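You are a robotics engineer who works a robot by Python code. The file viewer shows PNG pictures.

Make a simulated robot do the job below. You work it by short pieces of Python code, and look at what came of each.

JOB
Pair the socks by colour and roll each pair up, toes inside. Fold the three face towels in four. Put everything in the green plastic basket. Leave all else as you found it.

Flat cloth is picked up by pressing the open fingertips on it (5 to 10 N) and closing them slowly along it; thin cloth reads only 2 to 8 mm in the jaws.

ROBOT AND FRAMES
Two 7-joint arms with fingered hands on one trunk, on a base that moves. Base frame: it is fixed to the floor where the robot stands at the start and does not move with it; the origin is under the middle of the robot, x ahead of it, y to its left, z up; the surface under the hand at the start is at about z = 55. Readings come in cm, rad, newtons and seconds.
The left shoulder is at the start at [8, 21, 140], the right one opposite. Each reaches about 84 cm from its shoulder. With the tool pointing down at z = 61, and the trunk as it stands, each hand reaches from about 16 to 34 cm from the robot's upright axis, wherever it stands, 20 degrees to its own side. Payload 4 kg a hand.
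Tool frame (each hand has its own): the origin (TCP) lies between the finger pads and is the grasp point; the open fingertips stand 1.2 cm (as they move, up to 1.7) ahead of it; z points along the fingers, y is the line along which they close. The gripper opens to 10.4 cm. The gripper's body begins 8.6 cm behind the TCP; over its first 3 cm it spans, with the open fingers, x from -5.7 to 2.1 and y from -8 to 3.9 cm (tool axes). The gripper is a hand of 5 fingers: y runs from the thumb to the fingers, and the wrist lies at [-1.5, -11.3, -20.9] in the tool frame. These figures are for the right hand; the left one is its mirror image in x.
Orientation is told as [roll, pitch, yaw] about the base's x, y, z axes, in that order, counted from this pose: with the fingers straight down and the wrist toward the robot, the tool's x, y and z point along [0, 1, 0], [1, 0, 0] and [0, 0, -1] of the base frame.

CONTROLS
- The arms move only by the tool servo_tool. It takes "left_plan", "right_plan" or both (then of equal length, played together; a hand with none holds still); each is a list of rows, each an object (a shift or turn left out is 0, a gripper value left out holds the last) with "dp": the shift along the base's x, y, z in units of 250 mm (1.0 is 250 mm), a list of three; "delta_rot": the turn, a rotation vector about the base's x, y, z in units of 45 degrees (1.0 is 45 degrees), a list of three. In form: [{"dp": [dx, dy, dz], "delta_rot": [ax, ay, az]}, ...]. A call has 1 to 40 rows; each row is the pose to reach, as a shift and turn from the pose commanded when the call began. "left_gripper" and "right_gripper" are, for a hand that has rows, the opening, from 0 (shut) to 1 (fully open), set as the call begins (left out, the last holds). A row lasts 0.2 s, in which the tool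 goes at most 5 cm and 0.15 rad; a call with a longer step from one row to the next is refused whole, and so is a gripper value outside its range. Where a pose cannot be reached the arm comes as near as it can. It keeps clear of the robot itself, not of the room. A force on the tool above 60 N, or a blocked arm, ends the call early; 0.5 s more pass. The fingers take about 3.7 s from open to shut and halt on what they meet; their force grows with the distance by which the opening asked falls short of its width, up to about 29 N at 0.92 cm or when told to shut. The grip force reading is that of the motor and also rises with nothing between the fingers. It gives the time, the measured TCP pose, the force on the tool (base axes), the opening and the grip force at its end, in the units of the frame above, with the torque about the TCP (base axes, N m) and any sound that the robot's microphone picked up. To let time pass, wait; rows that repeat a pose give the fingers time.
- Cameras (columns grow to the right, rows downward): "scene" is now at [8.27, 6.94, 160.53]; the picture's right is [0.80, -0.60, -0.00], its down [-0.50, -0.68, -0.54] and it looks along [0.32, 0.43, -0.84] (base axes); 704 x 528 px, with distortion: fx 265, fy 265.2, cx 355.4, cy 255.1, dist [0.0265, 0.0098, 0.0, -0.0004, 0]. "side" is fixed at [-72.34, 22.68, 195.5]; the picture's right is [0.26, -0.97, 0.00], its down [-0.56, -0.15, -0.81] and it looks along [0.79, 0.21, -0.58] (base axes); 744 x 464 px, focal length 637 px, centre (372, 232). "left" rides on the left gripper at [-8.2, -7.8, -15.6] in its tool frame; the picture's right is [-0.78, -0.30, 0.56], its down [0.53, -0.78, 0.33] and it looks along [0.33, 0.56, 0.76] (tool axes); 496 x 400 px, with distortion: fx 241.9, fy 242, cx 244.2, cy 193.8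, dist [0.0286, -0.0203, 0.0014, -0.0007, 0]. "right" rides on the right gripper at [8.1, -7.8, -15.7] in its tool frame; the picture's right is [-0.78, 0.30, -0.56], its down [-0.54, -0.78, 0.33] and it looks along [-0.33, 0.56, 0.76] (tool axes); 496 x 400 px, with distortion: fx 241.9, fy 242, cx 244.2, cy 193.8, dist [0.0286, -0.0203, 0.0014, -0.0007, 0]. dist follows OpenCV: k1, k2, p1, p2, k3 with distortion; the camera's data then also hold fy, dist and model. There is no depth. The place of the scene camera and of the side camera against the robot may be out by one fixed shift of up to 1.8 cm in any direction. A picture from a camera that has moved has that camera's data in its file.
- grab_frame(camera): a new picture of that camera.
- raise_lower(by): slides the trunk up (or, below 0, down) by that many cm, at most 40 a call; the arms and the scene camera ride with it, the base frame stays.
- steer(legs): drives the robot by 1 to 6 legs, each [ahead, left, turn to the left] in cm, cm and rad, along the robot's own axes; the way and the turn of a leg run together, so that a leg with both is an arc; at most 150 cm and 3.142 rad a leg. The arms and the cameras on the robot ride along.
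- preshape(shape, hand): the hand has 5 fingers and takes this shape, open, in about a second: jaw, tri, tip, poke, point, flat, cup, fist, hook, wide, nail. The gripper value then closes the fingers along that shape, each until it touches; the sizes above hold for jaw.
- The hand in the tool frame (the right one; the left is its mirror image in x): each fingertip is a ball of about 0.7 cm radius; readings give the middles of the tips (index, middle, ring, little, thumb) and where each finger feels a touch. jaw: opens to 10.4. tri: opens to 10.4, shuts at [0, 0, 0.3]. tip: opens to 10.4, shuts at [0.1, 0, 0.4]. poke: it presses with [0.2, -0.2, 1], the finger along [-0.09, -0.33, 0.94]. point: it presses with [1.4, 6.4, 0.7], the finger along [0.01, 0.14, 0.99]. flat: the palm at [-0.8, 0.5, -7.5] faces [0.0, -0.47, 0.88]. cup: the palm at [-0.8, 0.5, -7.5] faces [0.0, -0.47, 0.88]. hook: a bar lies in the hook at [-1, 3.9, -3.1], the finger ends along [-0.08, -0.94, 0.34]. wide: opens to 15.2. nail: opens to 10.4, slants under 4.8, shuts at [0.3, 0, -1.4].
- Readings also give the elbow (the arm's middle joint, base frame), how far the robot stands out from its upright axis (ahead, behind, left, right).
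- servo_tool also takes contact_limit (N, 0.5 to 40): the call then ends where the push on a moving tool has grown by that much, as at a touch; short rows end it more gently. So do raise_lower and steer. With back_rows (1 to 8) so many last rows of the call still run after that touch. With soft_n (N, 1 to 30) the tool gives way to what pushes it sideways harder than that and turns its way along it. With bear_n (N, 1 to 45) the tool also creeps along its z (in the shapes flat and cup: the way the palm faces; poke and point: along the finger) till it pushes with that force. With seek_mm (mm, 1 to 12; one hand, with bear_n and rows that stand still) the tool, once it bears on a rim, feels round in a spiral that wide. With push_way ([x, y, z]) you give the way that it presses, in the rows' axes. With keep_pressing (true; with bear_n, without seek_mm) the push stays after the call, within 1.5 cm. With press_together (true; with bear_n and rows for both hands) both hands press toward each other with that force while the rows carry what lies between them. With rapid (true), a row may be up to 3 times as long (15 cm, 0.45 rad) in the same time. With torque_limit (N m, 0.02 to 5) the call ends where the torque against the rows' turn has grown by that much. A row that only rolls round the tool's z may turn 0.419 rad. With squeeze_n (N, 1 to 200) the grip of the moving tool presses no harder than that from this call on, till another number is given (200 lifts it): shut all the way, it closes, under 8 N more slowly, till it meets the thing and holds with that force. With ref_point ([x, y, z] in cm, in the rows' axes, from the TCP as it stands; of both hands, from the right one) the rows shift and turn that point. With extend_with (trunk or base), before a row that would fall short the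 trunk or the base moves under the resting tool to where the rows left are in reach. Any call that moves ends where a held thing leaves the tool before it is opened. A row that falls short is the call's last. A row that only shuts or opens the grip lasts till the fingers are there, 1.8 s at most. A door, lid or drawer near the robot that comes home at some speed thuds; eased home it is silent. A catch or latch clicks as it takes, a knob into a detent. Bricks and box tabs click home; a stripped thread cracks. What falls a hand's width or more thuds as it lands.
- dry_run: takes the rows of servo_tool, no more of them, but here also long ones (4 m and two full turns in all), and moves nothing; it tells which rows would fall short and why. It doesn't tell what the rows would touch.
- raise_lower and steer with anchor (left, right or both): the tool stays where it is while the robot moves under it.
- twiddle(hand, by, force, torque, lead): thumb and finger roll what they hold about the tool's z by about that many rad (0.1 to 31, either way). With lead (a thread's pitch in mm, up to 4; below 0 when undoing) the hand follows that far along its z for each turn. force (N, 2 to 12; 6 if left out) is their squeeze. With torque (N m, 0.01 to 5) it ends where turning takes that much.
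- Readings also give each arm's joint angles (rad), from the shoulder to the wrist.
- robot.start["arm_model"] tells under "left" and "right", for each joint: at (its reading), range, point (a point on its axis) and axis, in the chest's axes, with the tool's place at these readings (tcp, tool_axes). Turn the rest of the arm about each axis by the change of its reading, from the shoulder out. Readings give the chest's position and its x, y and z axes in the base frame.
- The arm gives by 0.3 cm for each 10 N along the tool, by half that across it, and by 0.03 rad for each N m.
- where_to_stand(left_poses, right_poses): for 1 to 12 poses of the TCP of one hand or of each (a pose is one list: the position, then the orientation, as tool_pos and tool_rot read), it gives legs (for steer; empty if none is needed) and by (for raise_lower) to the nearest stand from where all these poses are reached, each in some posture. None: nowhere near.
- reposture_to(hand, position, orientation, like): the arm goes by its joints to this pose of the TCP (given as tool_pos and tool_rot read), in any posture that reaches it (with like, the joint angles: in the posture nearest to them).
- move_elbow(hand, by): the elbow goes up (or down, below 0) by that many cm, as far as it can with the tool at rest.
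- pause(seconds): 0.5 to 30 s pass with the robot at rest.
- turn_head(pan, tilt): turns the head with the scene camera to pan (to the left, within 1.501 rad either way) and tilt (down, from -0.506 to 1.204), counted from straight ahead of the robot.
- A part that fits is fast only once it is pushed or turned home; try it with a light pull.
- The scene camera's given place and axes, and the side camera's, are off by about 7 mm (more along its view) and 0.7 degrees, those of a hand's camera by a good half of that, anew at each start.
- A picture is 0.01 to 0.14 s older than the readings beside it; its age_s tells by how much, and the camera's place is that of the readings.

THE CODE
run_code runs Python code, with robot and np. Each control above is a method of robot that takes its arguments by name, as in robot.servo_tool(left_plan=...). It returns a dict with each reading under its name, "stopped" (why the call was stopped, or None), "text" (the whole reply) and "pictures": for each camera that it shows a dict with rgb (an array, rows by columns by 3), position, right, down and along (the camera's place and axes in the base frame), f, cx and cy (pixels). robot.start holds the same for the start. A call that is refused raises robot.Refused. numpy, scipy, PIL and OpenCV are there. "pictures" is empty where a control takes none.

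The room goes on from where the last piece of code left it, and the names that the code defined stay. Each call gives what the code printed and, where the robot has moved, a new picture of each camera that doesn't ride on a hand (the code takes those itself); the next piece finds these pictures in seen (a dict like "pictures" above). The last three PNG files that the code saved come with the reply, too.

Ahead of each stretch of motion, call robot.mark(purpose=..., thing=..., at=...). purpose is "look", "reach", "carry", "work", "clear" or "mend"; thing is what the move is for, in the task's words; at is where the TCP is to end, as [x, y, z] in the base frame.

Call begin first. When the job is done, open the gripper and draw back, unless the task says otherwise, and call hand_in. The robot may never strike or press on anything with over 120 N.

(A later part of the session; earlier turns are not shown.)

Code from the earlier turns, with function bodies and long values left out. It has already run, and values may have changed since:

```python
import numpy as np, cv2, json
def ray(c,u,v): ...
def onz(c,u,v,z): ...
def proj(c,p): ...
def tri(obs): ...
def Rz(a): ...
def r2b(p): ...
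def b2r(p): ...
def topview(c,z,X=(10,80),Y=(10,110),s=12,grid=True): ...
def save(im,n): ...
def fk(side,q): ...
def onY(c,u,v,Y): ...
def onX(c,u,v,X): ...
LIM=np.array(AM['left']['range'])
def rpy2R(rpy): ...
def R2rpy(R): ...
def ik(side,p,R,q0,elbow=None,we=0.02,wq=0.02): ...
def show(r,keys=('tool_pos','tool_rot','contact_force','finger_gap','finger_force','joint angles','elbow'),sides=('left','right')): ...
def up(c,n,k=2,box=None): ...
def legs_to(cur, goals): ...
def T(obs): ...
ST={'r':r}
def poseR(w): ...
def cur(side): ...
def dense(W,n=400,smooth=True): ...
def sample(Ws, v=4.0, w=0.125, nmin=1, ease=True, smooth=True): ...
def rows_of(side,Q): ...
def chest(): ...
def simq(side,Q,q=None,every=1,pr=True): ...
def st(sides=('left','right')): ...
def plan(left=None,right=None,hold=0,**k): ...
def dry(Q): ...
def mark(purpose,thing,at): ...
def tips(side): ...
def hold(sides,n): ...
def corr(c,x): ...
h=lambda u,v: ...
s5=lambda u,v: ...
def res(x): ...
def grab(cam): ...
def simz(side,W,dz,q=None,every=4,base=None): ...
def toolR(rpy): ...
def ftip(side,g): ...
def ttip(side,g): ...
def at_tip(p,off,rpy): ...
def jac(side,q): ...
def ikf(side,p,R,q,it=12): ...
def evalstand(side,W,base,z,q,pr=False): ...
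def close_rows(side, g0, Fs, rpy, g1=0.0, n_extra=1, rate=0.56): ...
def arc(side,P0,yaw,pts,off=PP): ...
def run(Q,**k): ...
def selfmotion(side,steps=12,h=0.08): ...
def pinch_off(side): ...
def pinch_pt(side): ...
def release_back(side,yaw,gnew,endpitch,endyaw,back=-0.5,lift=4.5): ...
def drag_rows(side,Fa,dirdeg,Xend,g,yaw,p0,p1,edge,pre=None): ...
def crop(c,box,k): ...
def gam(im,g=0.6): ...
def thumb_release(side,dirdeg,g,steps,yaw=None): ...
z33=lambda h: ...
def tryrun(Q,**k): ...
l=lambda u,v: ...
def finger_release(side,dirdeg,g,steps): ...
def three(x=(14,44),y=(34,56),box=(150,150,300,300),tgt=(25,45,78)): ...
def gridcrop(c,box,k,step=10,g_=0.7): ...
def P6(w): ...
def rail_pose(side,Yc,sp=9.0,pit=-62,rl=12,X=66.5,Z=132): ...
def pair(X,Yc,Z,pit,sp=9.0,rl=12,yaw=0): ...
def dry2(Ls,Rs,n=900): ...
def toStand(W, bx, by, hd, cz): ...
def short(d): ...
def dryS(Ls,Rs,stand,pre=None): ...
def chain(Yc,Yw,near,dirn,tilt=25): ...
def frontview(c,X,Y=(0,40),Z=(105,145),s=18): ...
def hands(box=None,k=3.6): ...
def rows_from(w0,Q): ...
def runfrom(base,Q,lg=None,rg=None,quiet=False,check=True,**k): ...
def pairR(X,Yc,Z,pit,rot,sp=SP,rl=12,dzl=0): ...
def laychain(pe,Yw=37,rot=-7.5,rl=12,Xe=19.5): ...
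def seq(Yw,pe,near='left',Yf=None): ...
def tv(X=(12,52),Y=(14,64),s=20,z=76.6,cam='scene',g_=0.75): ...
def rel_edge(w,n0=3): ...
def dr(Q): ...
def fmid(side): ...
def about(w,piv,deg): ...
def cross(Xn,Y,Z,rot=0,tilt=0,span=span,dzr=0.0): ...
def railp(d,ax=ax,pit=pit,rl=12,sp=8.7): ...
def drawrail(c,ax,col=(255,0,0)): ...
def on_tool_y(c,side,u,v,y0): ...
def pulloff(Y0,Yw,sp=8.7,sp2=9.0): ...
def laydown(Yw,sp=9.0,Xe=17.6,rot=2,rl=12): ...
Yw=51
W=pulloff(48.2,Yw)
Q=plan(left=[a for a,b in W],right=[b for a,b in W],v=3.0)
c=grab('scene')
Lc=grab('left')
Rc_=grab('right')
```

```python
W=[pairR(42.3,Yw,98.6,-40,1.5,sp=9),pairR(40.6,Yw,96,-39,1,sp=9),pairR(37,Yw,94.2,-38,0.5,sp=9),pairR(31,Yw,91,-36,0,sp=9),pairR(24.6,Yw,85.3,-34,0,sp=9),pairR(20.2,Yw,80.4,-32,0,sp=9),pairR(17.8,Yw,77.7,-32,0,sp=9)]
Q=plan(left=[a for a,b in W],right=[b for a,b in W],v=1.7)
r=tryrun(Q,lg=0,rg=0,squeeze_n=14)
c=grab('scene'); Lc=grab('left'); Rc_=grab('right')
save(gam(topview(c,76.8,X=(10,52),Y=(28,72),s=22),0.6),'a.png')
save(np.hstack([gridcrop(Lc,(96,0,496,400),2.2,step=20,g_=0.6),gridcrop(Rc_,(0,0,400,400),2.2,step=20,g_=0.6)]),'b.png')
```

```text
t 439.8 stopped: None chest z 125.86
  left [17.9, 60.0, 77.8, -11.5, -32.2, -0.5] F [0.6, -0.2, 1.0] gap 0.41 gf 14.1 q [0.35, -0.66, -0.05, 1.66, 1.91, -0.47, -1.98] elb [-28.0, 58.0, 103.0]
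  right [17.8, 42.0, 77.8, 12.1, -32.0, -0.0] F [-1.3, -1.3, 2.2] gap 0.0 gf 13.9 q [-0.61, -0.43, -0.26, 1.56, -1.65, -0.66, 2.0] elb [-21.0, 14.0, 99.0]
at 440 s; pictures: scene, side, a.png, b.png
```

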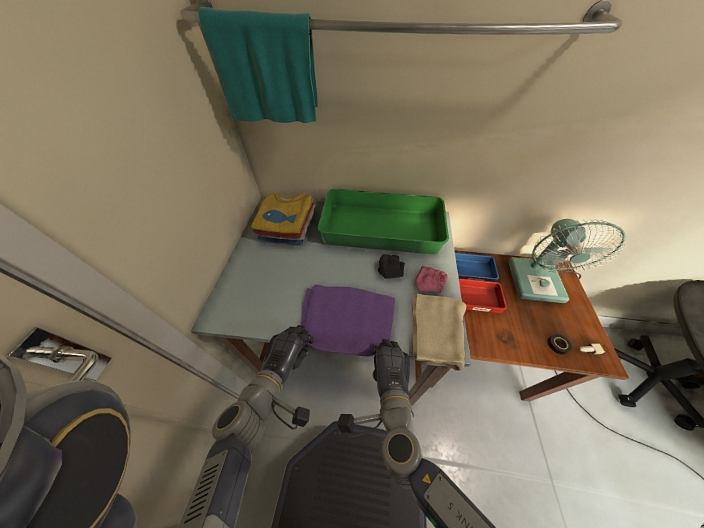

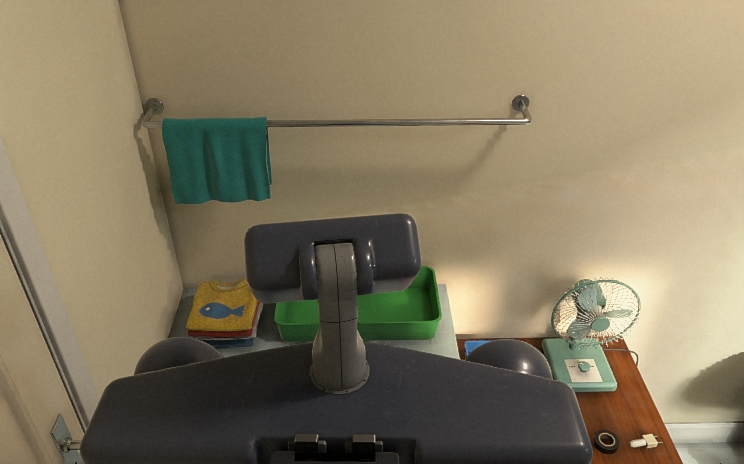

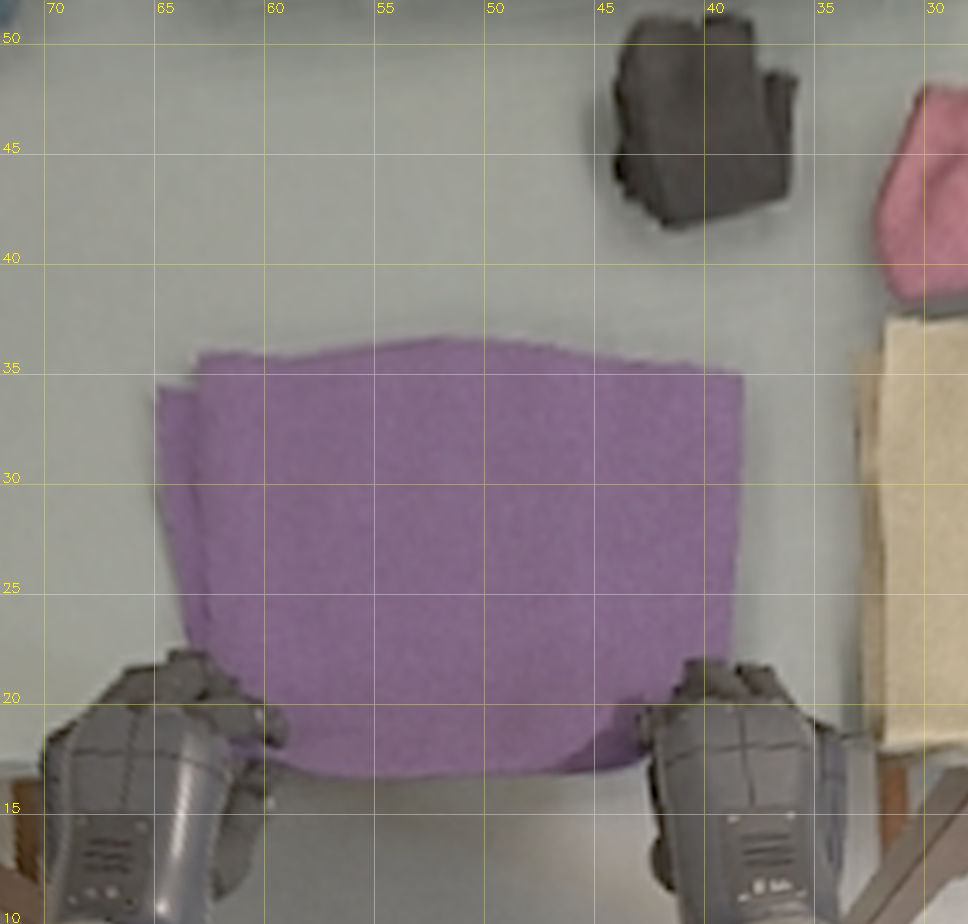

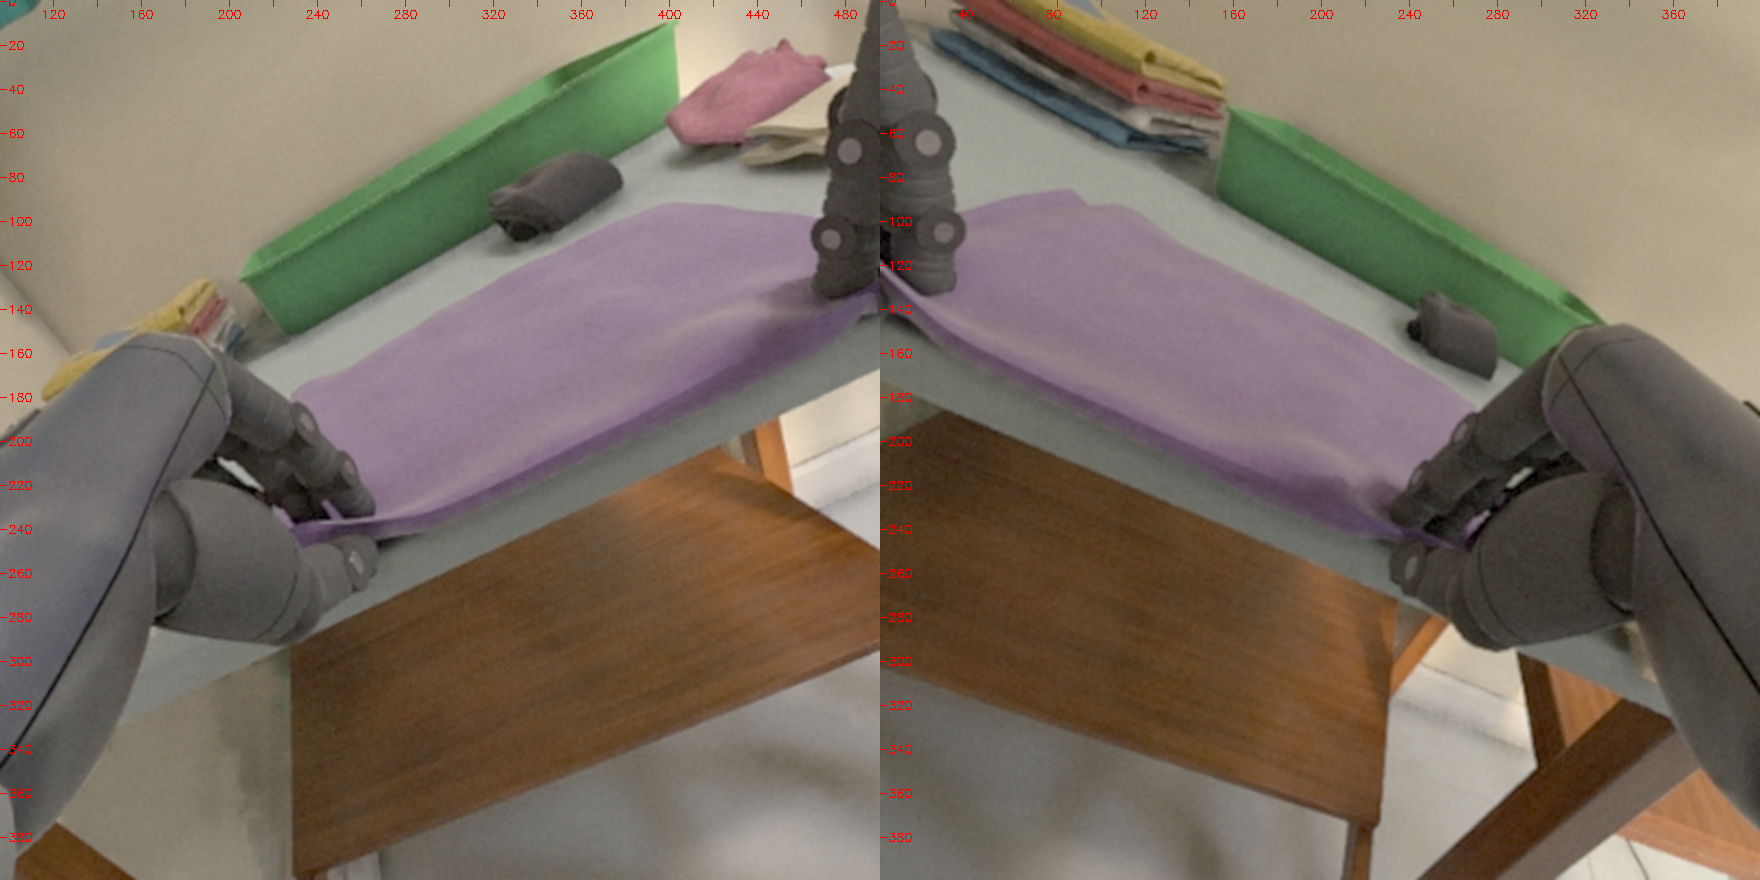

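```python
def avg(cam,n=5):
    cs=[grab(cam) for _ in range(n)]; c=dict(cs[0]); c['rgb']=np.mean([x_['rgb'].astype(float) for x_ in cs],0).round().astype(np.uint8); return c
def stretch(im,lo=2,hi=98):
    g=im.astype(float).mean(2); a,b=np.percentile(g,[lo,hi]); return np.clip((im.astype(float)-a)/(b-a)*220+20,0,255).astype(np.uint8)
c=avg('scene'); Lc=avg('left'); Rc_=avg('right')
tvv=topview(c,76.8,X=(15,40),Y=(35,68),s=30,grid=False)
g=tvv[:,:,2].astype(float); m=np.median(g[300:500,300:700]); e1=np.clip((g-m)*8+128,0,255).astype(np.uint8)
save(np.hstack([gam(tvv,0.6),np.dstack([e1]*3)]),'a.png')
cl=crop(Lc,(290,70,480,170),6); g=cl[:,:,2].astype(float); m=np.median(g[350:450,500:800]); e2=np.clip((g-m)*6+128,0,255).astype(np.uint8)
save(np.vstack([gam(cl,0.7),np.dstack([e2]*3)]),'b.png')
cl=crop(Rc_,(100,90,290,220),6); g=cl[:,:,2].astype(float); m=np.median(g[400:500,300:600]); e2=np.clip((g-m)*6+128,0,255).astype(np.uint8)
save(np.vstack([gam(cl,0.7),np.dstack([e2]*3)]),'c.png')
```

```text
at 440 s; pictures: a.png, b.png, c.png
```

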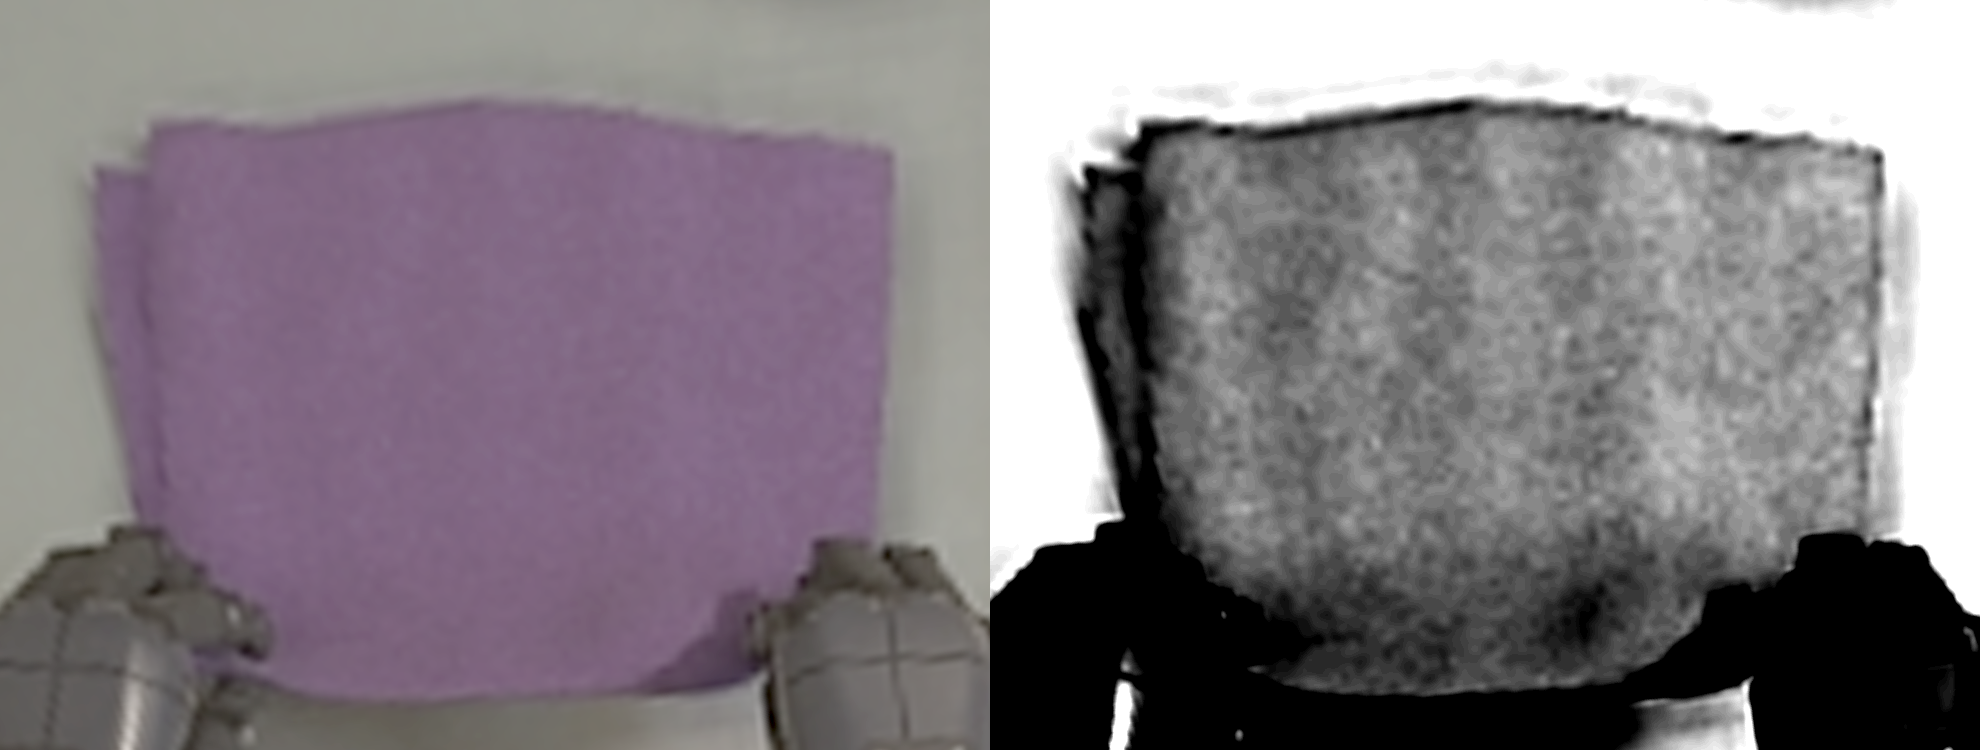

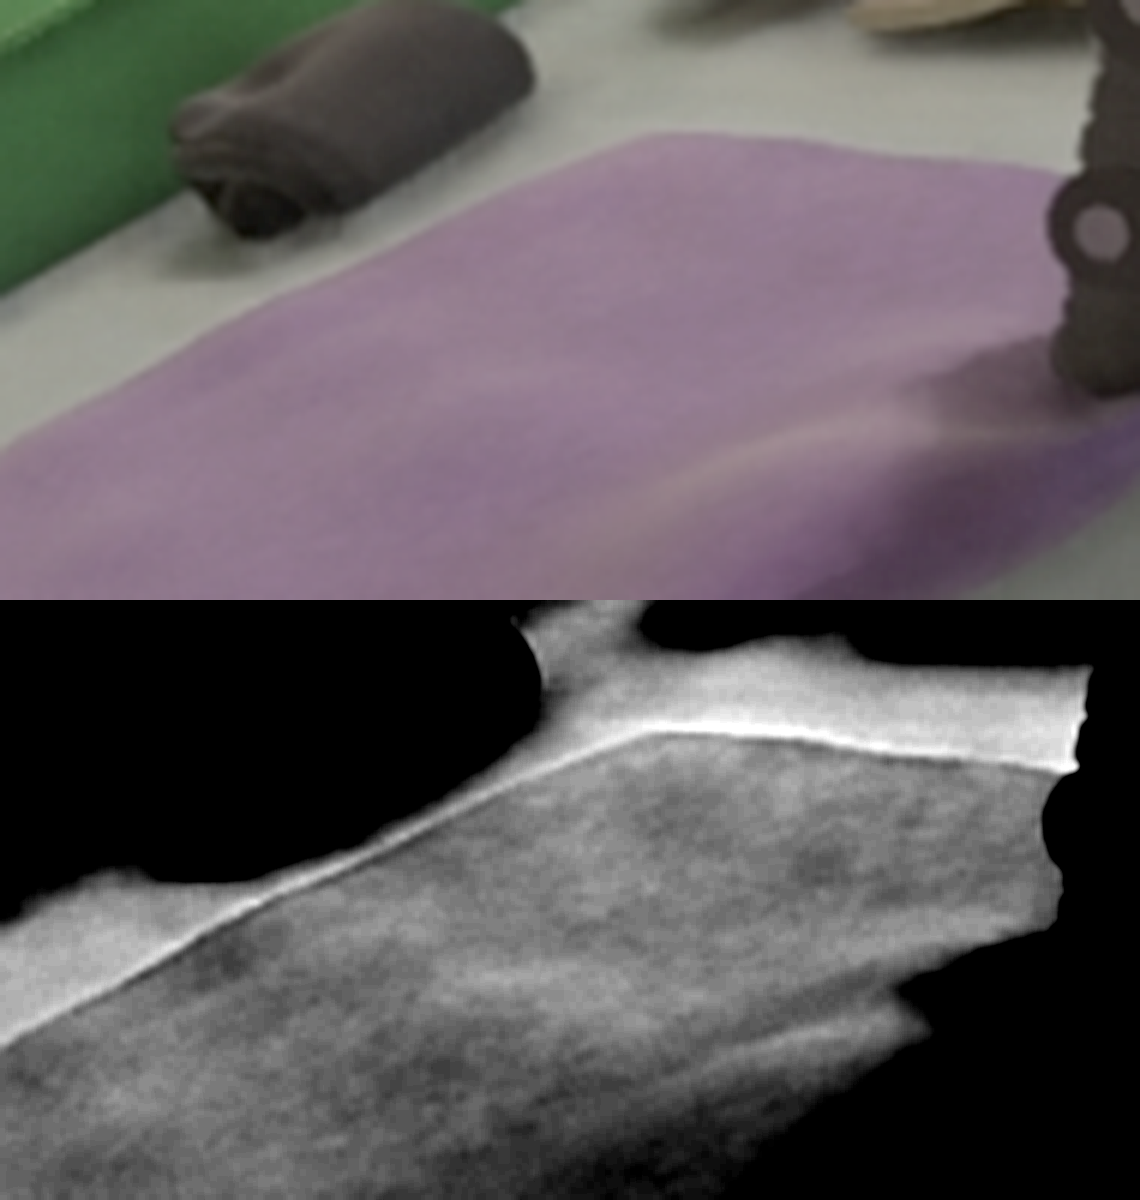

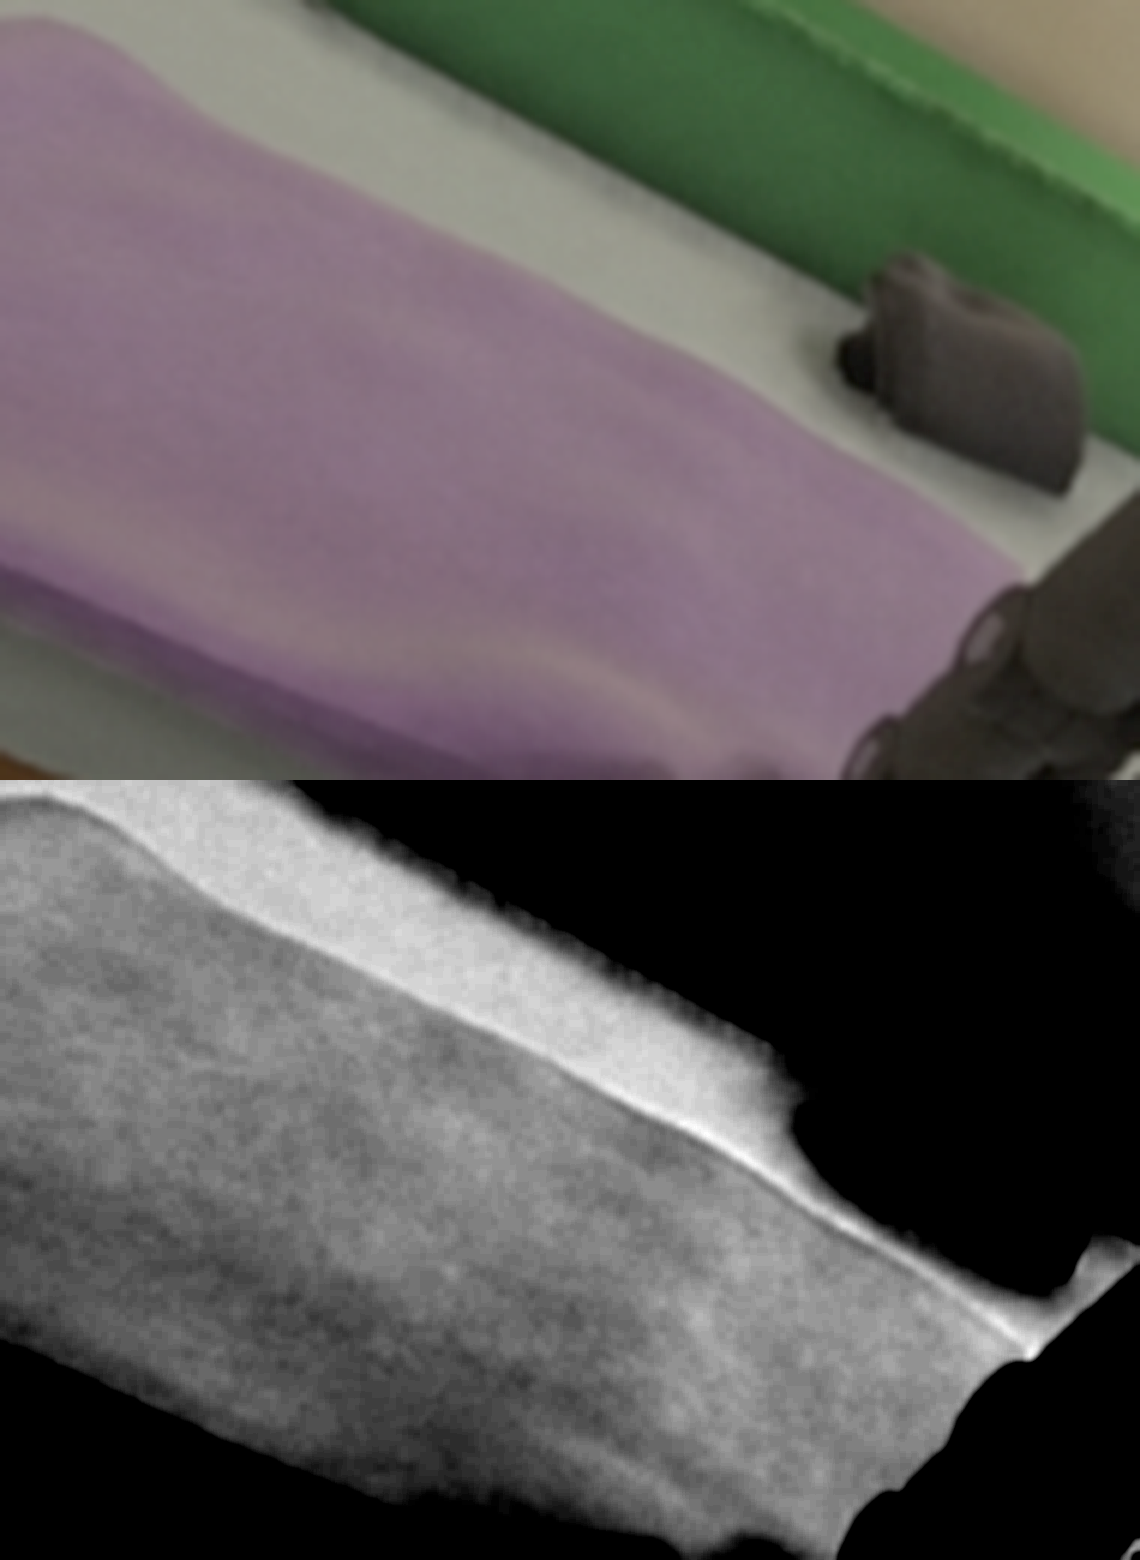

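```python
def outline(c,z,X=(28,42),Y=(35,68),s=30):
    im=topview(c,z,X=X,Y=Y,s=s,grid=False).astype(float)
    p=im[:,:,2]+im[:,:,0]-2*im[:,:,1]; p=cv2.GaussianBlur(p,(0,0),2)
    th=np.percentile(p,90)*0.5
    out={}
    for yy in np.arange(Y[1]-1,Y[0],-1.0):
        col=p[:,int((Y[1]-yy)*s)]>th
        idx=np.where(col)[0]
        out[yy]=X[1]-idx[0]/s if len(idx) else np.nan
    return out
oS=outline(c,76.8); oL=outline(Lc,76.8); oR=outline(Rc_,76.8)
pS=b2r(c['position']); pL=b2r(Lc['position']); pR=b2r(Rc_['position']); print(pS,pL,pR)
for yy in oS:
    kS=(oS[yy]-pS[0])/(pS[2]-76.8); kL=(oL[yy]-pL[0])/(pL[2]-76.8); kR=(oR[yy]-pR[0])/(pR[2]-76.8)
    print(yy,round(oS[yy],1),round(oL[yy],1),round(oR[yy],1),'h',round(0.7+(oL[yy]-oS[yy])/(kL-kS),2),round(0.7+(oR[yy]-oS[yy])/(kR-kS),2))
save(np.vstack([gam(topview(cc,76.8,X=(26,44),Y=(33,70),s=26),0.6) for cc in (c,Lc,Rc_)]),'a.png')
```

```text
[ -5.81767581  44.40139001 146.09820223] [ 2.49890136 55.396211   88.24012457] [ 2.55601546 46.84092565 87.94360564]
67.0 nan nan nan h nan nan
66.0 nan nan nan h nan nan
65.0 nan nan 34.7 h nan nan
64.0 34.2 nan 34.2 h nan 0.69
63.0 34.7 nan 36.1 h nan 1.28
62.0 35.8 37.4 36.7 h 1.33 1.06
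61.0 35.9 37.4 36.4 h 1.31 0.92
60.0 35.7 36.8 35.8 h 1.14 0.73
59.0 35.7 36.3 35.4 h 0.97 0.6
58.0 35.8 36.2 35.4 h 0.88 0.56
57.0 36.0 36.5 35.7 h 0.94 0.59
56.0 36.1 36.7 35.9 h 0.97 0.63
55.0 36.3 36.9 36.0 h 0.95 0.59
54.0 36.4 37.0 36.1 h 0.96 0.59
53.0 36.5 37.2 36.3 h 1.0 0.63
52.0 36.6 37.4 36.6 h 1.05 0.73
51.0 36.5 37.7 36.7 h 1.16 0.77
50.0 36.5 37.6 36.6 h 1.15 0.74
49.0 36.4 37.6 36.6 h 1.18 0.78
48.0 36.3 37.6 36.8 h 1.24 0.9
47.0 36.2 37.9 37.0 h 1.36 1.01
46.0 36.0 37.9 36.9 h 1.46 1.04
45.0 35.8 37.9 36.6 h 1.52 1.0
44.0 35.6 37.4 36.2 h 1.42 0.95
43.0 35.5 37.2 36.1 h 1.4 0.95
42.0 35.5 37.2 36.2 h 1.4 0.99
41.0 35.4 37.2 36.0 h 1.43 0.95
40.0 35.3 37.0 35.7 h 1.42 0.9
39.0 35.1 36.6 35.2 h 1.31 0.74
38.0 nan 36.1 nan h nan nan
37.0 nan nan nan h nan nan
36.0 nan nan nan h nan nan
at 440 s; pictures: a.png
```

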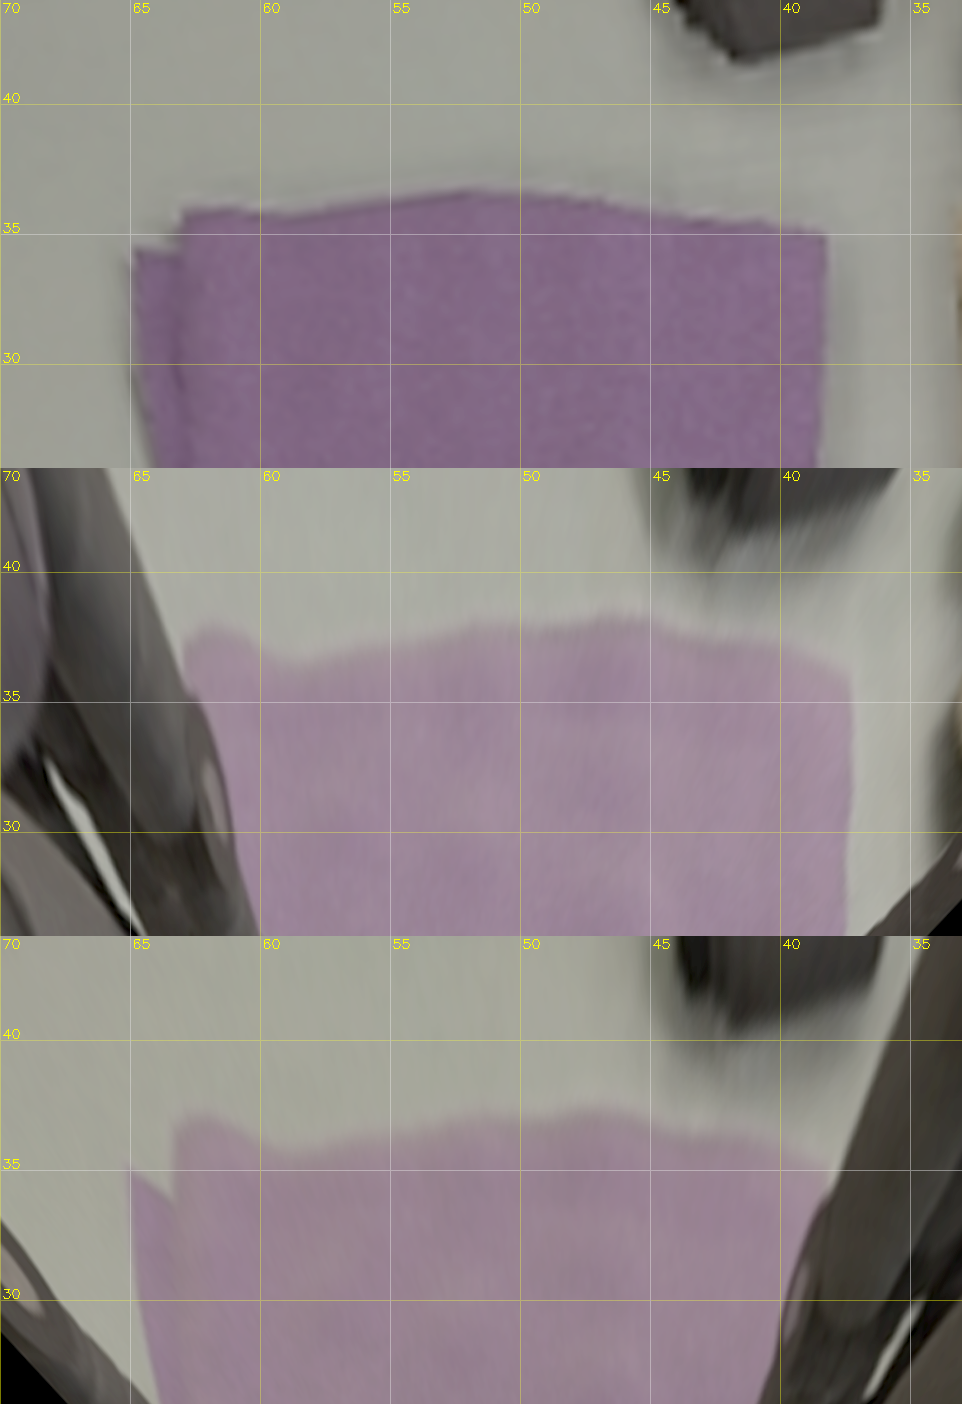

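```python
print(ftip('left',4.6),ttip('left',4.6),ftip('right',4.6),ttip('right',4.6),ftip('left',0.5),ttip('left',0.5))
wl=cur('left'); wr=cur('right')
Q1={'left':np.array(rel_edge(wl)),'right':np.array(rel_edge(wr))}
print(dr(Q1))
cp=lambda z: cross(20.6,50.88,z,2.9,span=11.3)
Wl=[Q1['left'][-1],[18,56,85,-6,-17,-6],[21,53,86,0,-6,-45],cp(82)[0],cp(77.6)[0]]
Wr=[Q1['right'][-1],[21,42,85.5,6,-17,8],[29,46,86,0,-6,50],cp(82)[1],cp(77.6)[1]]
Q2=sample({'left':Wl,'right':Wr})
Qa={s:np.vstack([Q1[s],Q2[s]]) for s in Q1}
dry(Qa); _=simq('left',Qa['left'],every=3); _=simq('right',Qa['right'],every=3)
```

```text
[0.3  3.   0.42] [ 0.   -3.06  0.3 ] [-0.25  3.    0.42] [ 0.   -3.06  0.3 ] [0.3  0.95 0.42] [ 0.   -1.01  0.3 ]
OK
rows 25 left hand would fall short: row 13, 14, 15, 16, 17, 18, 19, 20, 21, 22, 23, 24, 25 (row 13: joint 1, 5 at its end (1 is at the shoulder); short by 0.4 cm and 0.052 rad; another posture of the arm reaches the last pose; with extend_with the robot looks for a place from which the rows are in reach)
left fingertips at the last pose, as now bent (base frame): [[6.6, 53.3, 77.2], [8.4, 53.5, 77.3], [10.0, 54.0, 77.6], [11.2, 54.8, 78.7], [6.7, 55.0, 77.3]]
right fingertips at the last pose, as now bent (base frame): [[17.3, 57.9, 77.2], [18.7, 58.4, 77.2], [20.3, 59.1, 77.7], [21.9, 59.1, 78.8], [18.3, 56.6, 77.3]]
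[ 18.  60.  78. -12. -32.  -0.] [ 0.34 -0.65 -0.05  1.65  1.91 -0.46 -1.97] 0.0 [-28.  58. 103.]
[ 17.  60.  78. -12. -32.  -0.] [ 0.34 -0.66 -0.04  1.66  1.91 -0.47 -1.97] 0.0 [-28.  58. 103.]
[ 15.  60.  80. -12. -29.  -0.] [ 0.25 -0.77 -0.    1.8   1.82 -0.4  -1.83] 0.0 [-31.  59. 106.]
[ 17.  57.  85.  -7. -19.  -4.] [ 0.7  -0.79 -0.35  2.06  0.64 -0.61 -1.  ] 0.0 [-27.  51. 106.]
[ 20.  54.  86.  -2. -11. -21.] [ 0.85 -0.58 -0.63  2.07  0.3  -0.98 -0.85] 0.0 [-22.  52. 102.]
[ 21.  53.  86.  -0.  -7. -40.] [ 0.82 -0.3  -0.71  2.    0.39 -1.26 -0.9 ] 0.0 [-17.  58.  98.]
[ 21.  52.  86.   0.  -4. -60.] [ 0.78 -0.06 -0.78  1.88  0.56 -1.46 -1.01] 0.0 [-13.  63.  96.]
[ 21.  51.  84.   0.  -1. -81.] [ 0.7   0.13 -0.84  1.71  0.73 -1.56 -1.17] 0.0 [-8. 68. 96.]
[ 21.  51.  78.   0.   0. -89.] [ 0.68  0.15 -0.87  1.49  0.75 -1.45 -1.38] 0.0 [-8. 68. 96.]
[ 18.  42.  78.  12. -32.  -0.] [-0.61 -0.42 -0.26  1.56 -1.65 -0.66  2.  ] 0.0 [-21.  14.  99.]
[ 17.  42.  78.  12. -32.  -0.] [-0.61 -0.43 -0.26  1.56 -1.65 -0.67  2.  ] 0.0 [-21.  14.  99.]
[ 15.  42.  80.  12. -29.  -0.] [-0.59 -0.51 -0.32  1.7  -1.53 -0.69  1.84] 0.0 [-23.  13. 101.]
[ 20.  42.  85.   7. -19.   5.] [-0.64 -0.35 -0.15  1.93 -0.72 -0.8   0.98] 0.0 [-19.  15.  98.]
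[ 25.  43.  86.   2. -11.  25.] [-0.61 -0.07  0.09  1.84 -0.03 -0.94  0.1 ] 0.0 [-13.  21.  96.]
[28. 45. 86.  0. -7. 45.] [-0.51  0.16  0.14  1.66  0.3  -1.12 -0.45] 0.0 [-7. 24. 96.]
[30. 48. 86.  0. -4. 65.] [-0.44  0.37  0.12  1.42  0.47 -1.3  -0.83] 0.0 [-1. 27. 97.]
[31. 50. 84.  0. -1. 84.] [-0.41  0.56  0.07  1.12  0.56 -1.4  -1.15] 0.0 [ 4. 29. 99.]
[32. 51. 78.  0.  0. 92.] [-0.41  0.64  0.06  0.79  0.61 -1.26 -1.38] 0.0 [  6.  29. 101.]
at 440 s; pictures: scene, side
```

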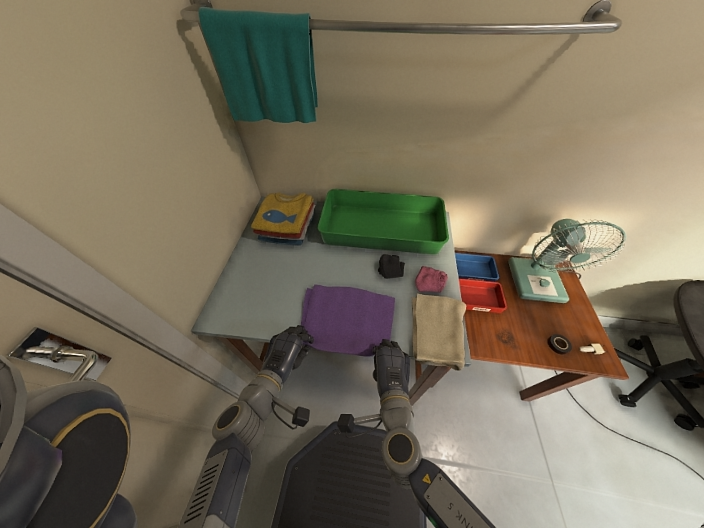

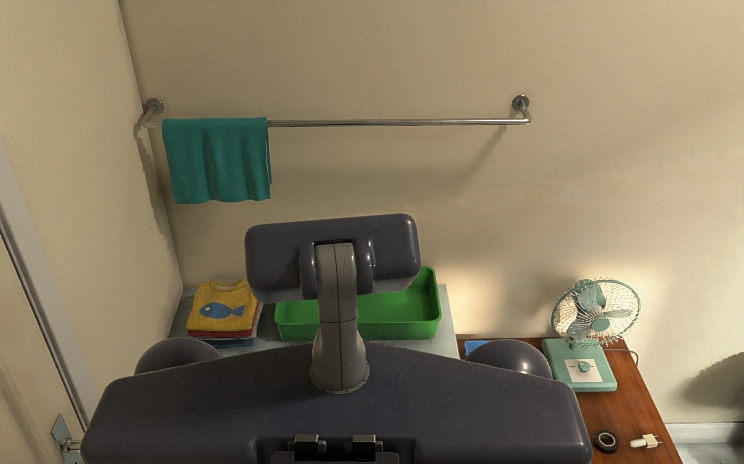

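```python
cands=[([[20,57,84.5,-10,-27,2],[25,54,86.5,-4,-18,-12],[24,52,86,0,-7,-50]],[[22,42,84.5,10,-25,3],[30,42,87,4,-15,22],[32,46,86,0,-6,58]]),
([[21,58,84.5,-10,-29,0],[28,55,87,-5,-22,-12],[26,52,86,0,-8,-52]],[[22,42,84.5,10,-25,3],[32,42,87,4,-15,22],[34,46,86,0,-6,58]]),
([[19,56,84.5,-12,-28,5],[24,52,86.5,-6,-20,0],[24,51,86,0,-8,-45]],[[21,39,84.5,10,-25,3],[30,37,87,4,-15,18],[32,44,86,0,-6,55]]),
([[20,59,84.5,-10,-30,-5],[25,57,86.5,-4,-24,-25],[23,53,86,0,-10,-60]],[[22,42,84.5,10,-25,3],[30,42,87,4,-15,22],[32,46,86,0,-6,58]])]
for i,(a,b) in enumerate(cands):
    Q2=sample({'left':[Q1['left'][-1]]+a+[cp(82)[0],cp(77.6)[0]],'right':[Q1['right'][-1]]+b+[cp(82)[1],cp(77.6)[1]]})
    Qa={s:np.vstack([Q1[s],Q2[s]]) for s in Q1}; print(i,len(Qa['left']),dr(Qa))
```

```text
0 27 left : row 15, 16, 17, 18, 19, 20, 21, 22, 23, 24, 25, 26, 27 (row 15: joint 1, 5 at its end (1 is at the shoulder); short by 0.4 cm and 0.105 rad
1 27 left : row 15, 16, 17, 18, 19, 20, 21, 22, 23, 24, 25, 26, 27 (row 15: joint 1, 5 at its end (1 is at the shoulder); short by 0.4 cm and 0.07 rad
2 28 left : row 16, 17, 18, 19, 20, 21, 22, 23, 24, 25, 26, 27, 28 (row 16: joint 5 at its end (1 is at the shoulder); short by 0.2 cm and 0.14 rad
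3 26 OK
at 440 s; pictures: scene, side
```

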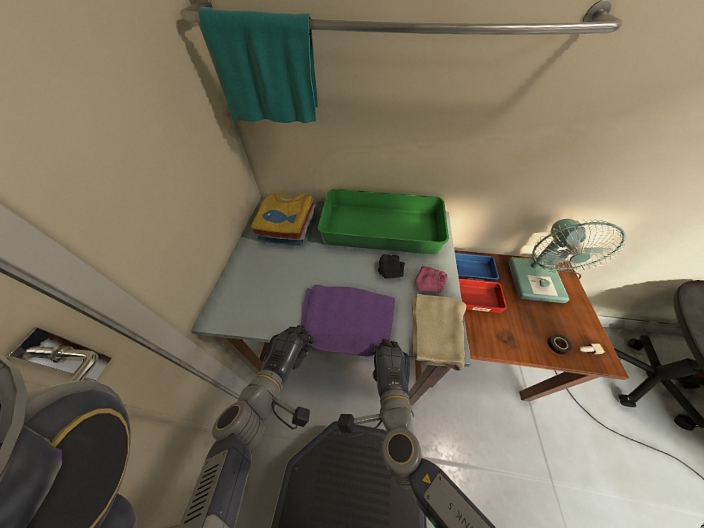

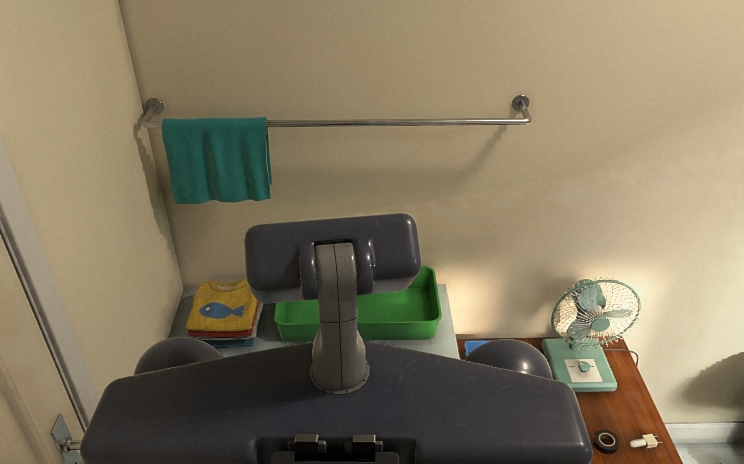

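```python
mark('clear','purple face towel',Q1['left'][-1])
r=tryrun(Q1,lg=1.7,rg=1.7)
c=avg('scene',3); save(gam(topview(c,76.9,X=(10,42),Y=(32,70),s=28),0.6),'a.png')
a,b=cands[3]
print(dr(plan(left=a+[cp(82)[0],cp(77.6)[0]],right=b+[cp(82)[1],cp(77.6)[1]])))
```

```text
t 442.5 stopped: None chest z 125.83
  left [14.9, 60.1, 81.7, -11.7, -25.9, -0.3] F [-1.0, -0.6, -2.9] gap 1.68 gf 0.1 q [-0.02, -0.8, 0.04, 1.91, 1.57, -0.18, -1.43] elb [-32.0, 65.0, 106.0]
  right [15.0, 42.1, 81.7, 11.9, -26.1, -0.0] F [-0.1, -0.2, -2.1] gap 1.58 gf 0.0 q [-0.54, -0.53, -0.34, 1.8, -1.35, -0.67, 1.64] elb [-23.0, 14.0, 101.0]
OK
at 443 s; pictures: scene, side, a.png
```

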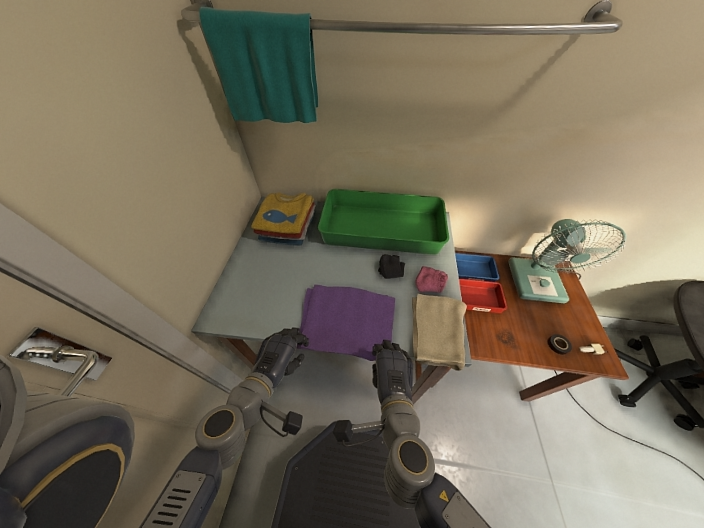

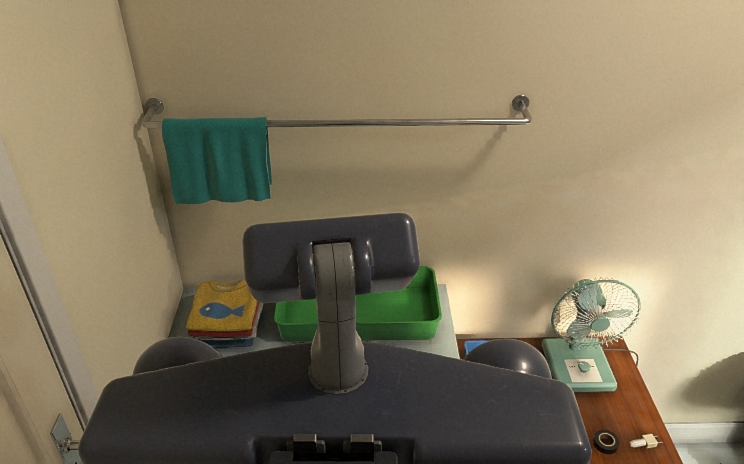

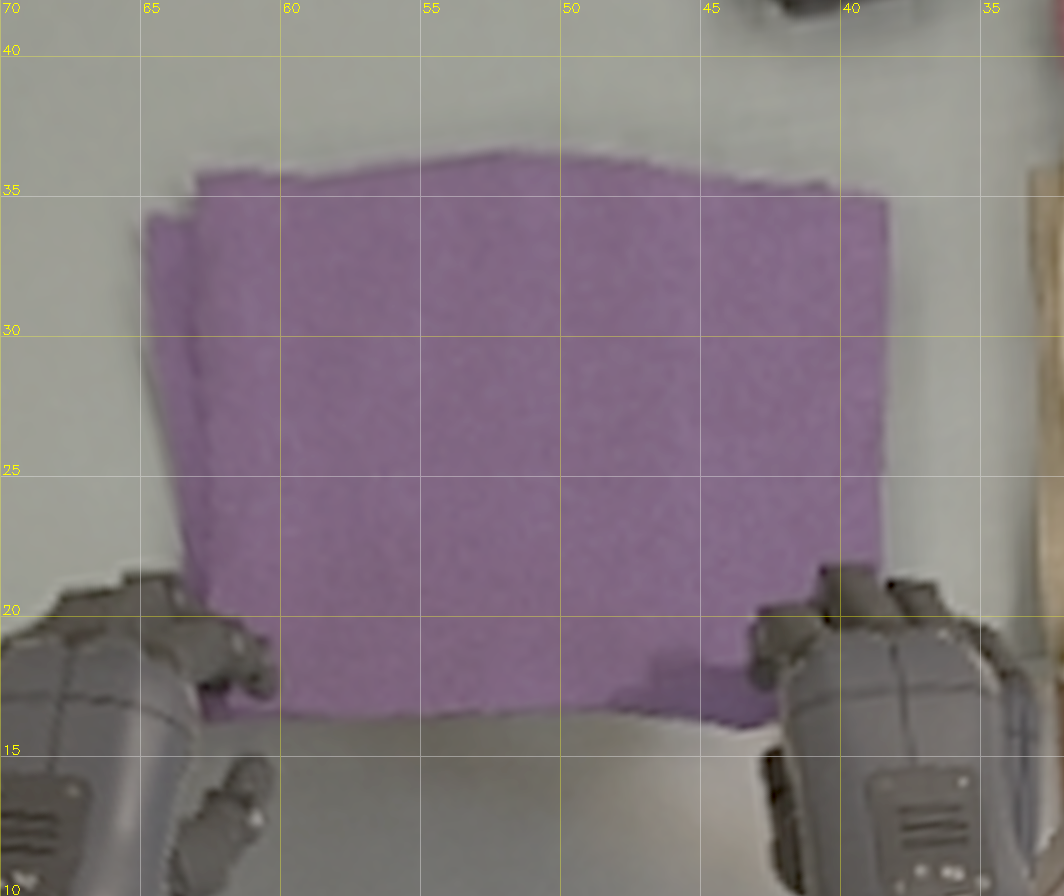

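```python
cp=lambda z: cross(20.6,50.85,z,3.7,span=11.3)
mark('reach','purple face towel',cp(77.6)[0])
Q=plan(left=a+[cp(82)[0],cp(78.6)[0]],right=b+[cp(82)[1],cp(78.6)[1]])
Q={s:np.vstack([Q[s],[cp(z)[i] for z in (78.1,77.75,77.55,77.55)]]) for i,s in enumerate(('left','right'))}
r=tryrun(Q,lg=4.6,rg=4.6)
for s in ('left','right'): print(s,b2r(tips(s)).round(2).tolist())
c=grab('scene'); save(gam(topview(c,76.9,X=(10,42),Y=(32,70),s=22),0.6),'a.png'); save(hands(),'b.png')
```

```text
t 447.1 stopped: None chest z 125.87
  left [20.7, 50.4, 77.8, -0.2, -0.5, -88.1] F [-0.9, 1.1, 8.4] gap 4.57 gf 0.1 q [-0.08, 0.1, -0.02, 1.5, 0.65, -1.51, -1.44] elb [-8.0, 65.0, 96.0]
  right [31.9, 51.2, 77.7, 0.2, 0.2, 92.4] F [0.5, -0.1, 4.4] gap 4.62 gf 0.0 q [-0.44, 0.64, 0.12, 0.81, 0.57, -1.29, -1.4] elb [6.0, 30.0, 101.0]
left [[20.19, 47.4, 77.46], [21.84, 47.42, 77.39], [23.66, 47.44, 77.82], [25.14, 47.35, 78.97], [20.54, 53.58, 77.53]]
right [[31.2, 54.22, 77.36], [32.93, 54.24, 77.28], [34.6, 54.39, 77.58], [36.1, 54.69, 78.87], [31.97, 48.17, 77.36]]
at 447 s; pictures: scene, side, a.png, b.png
```

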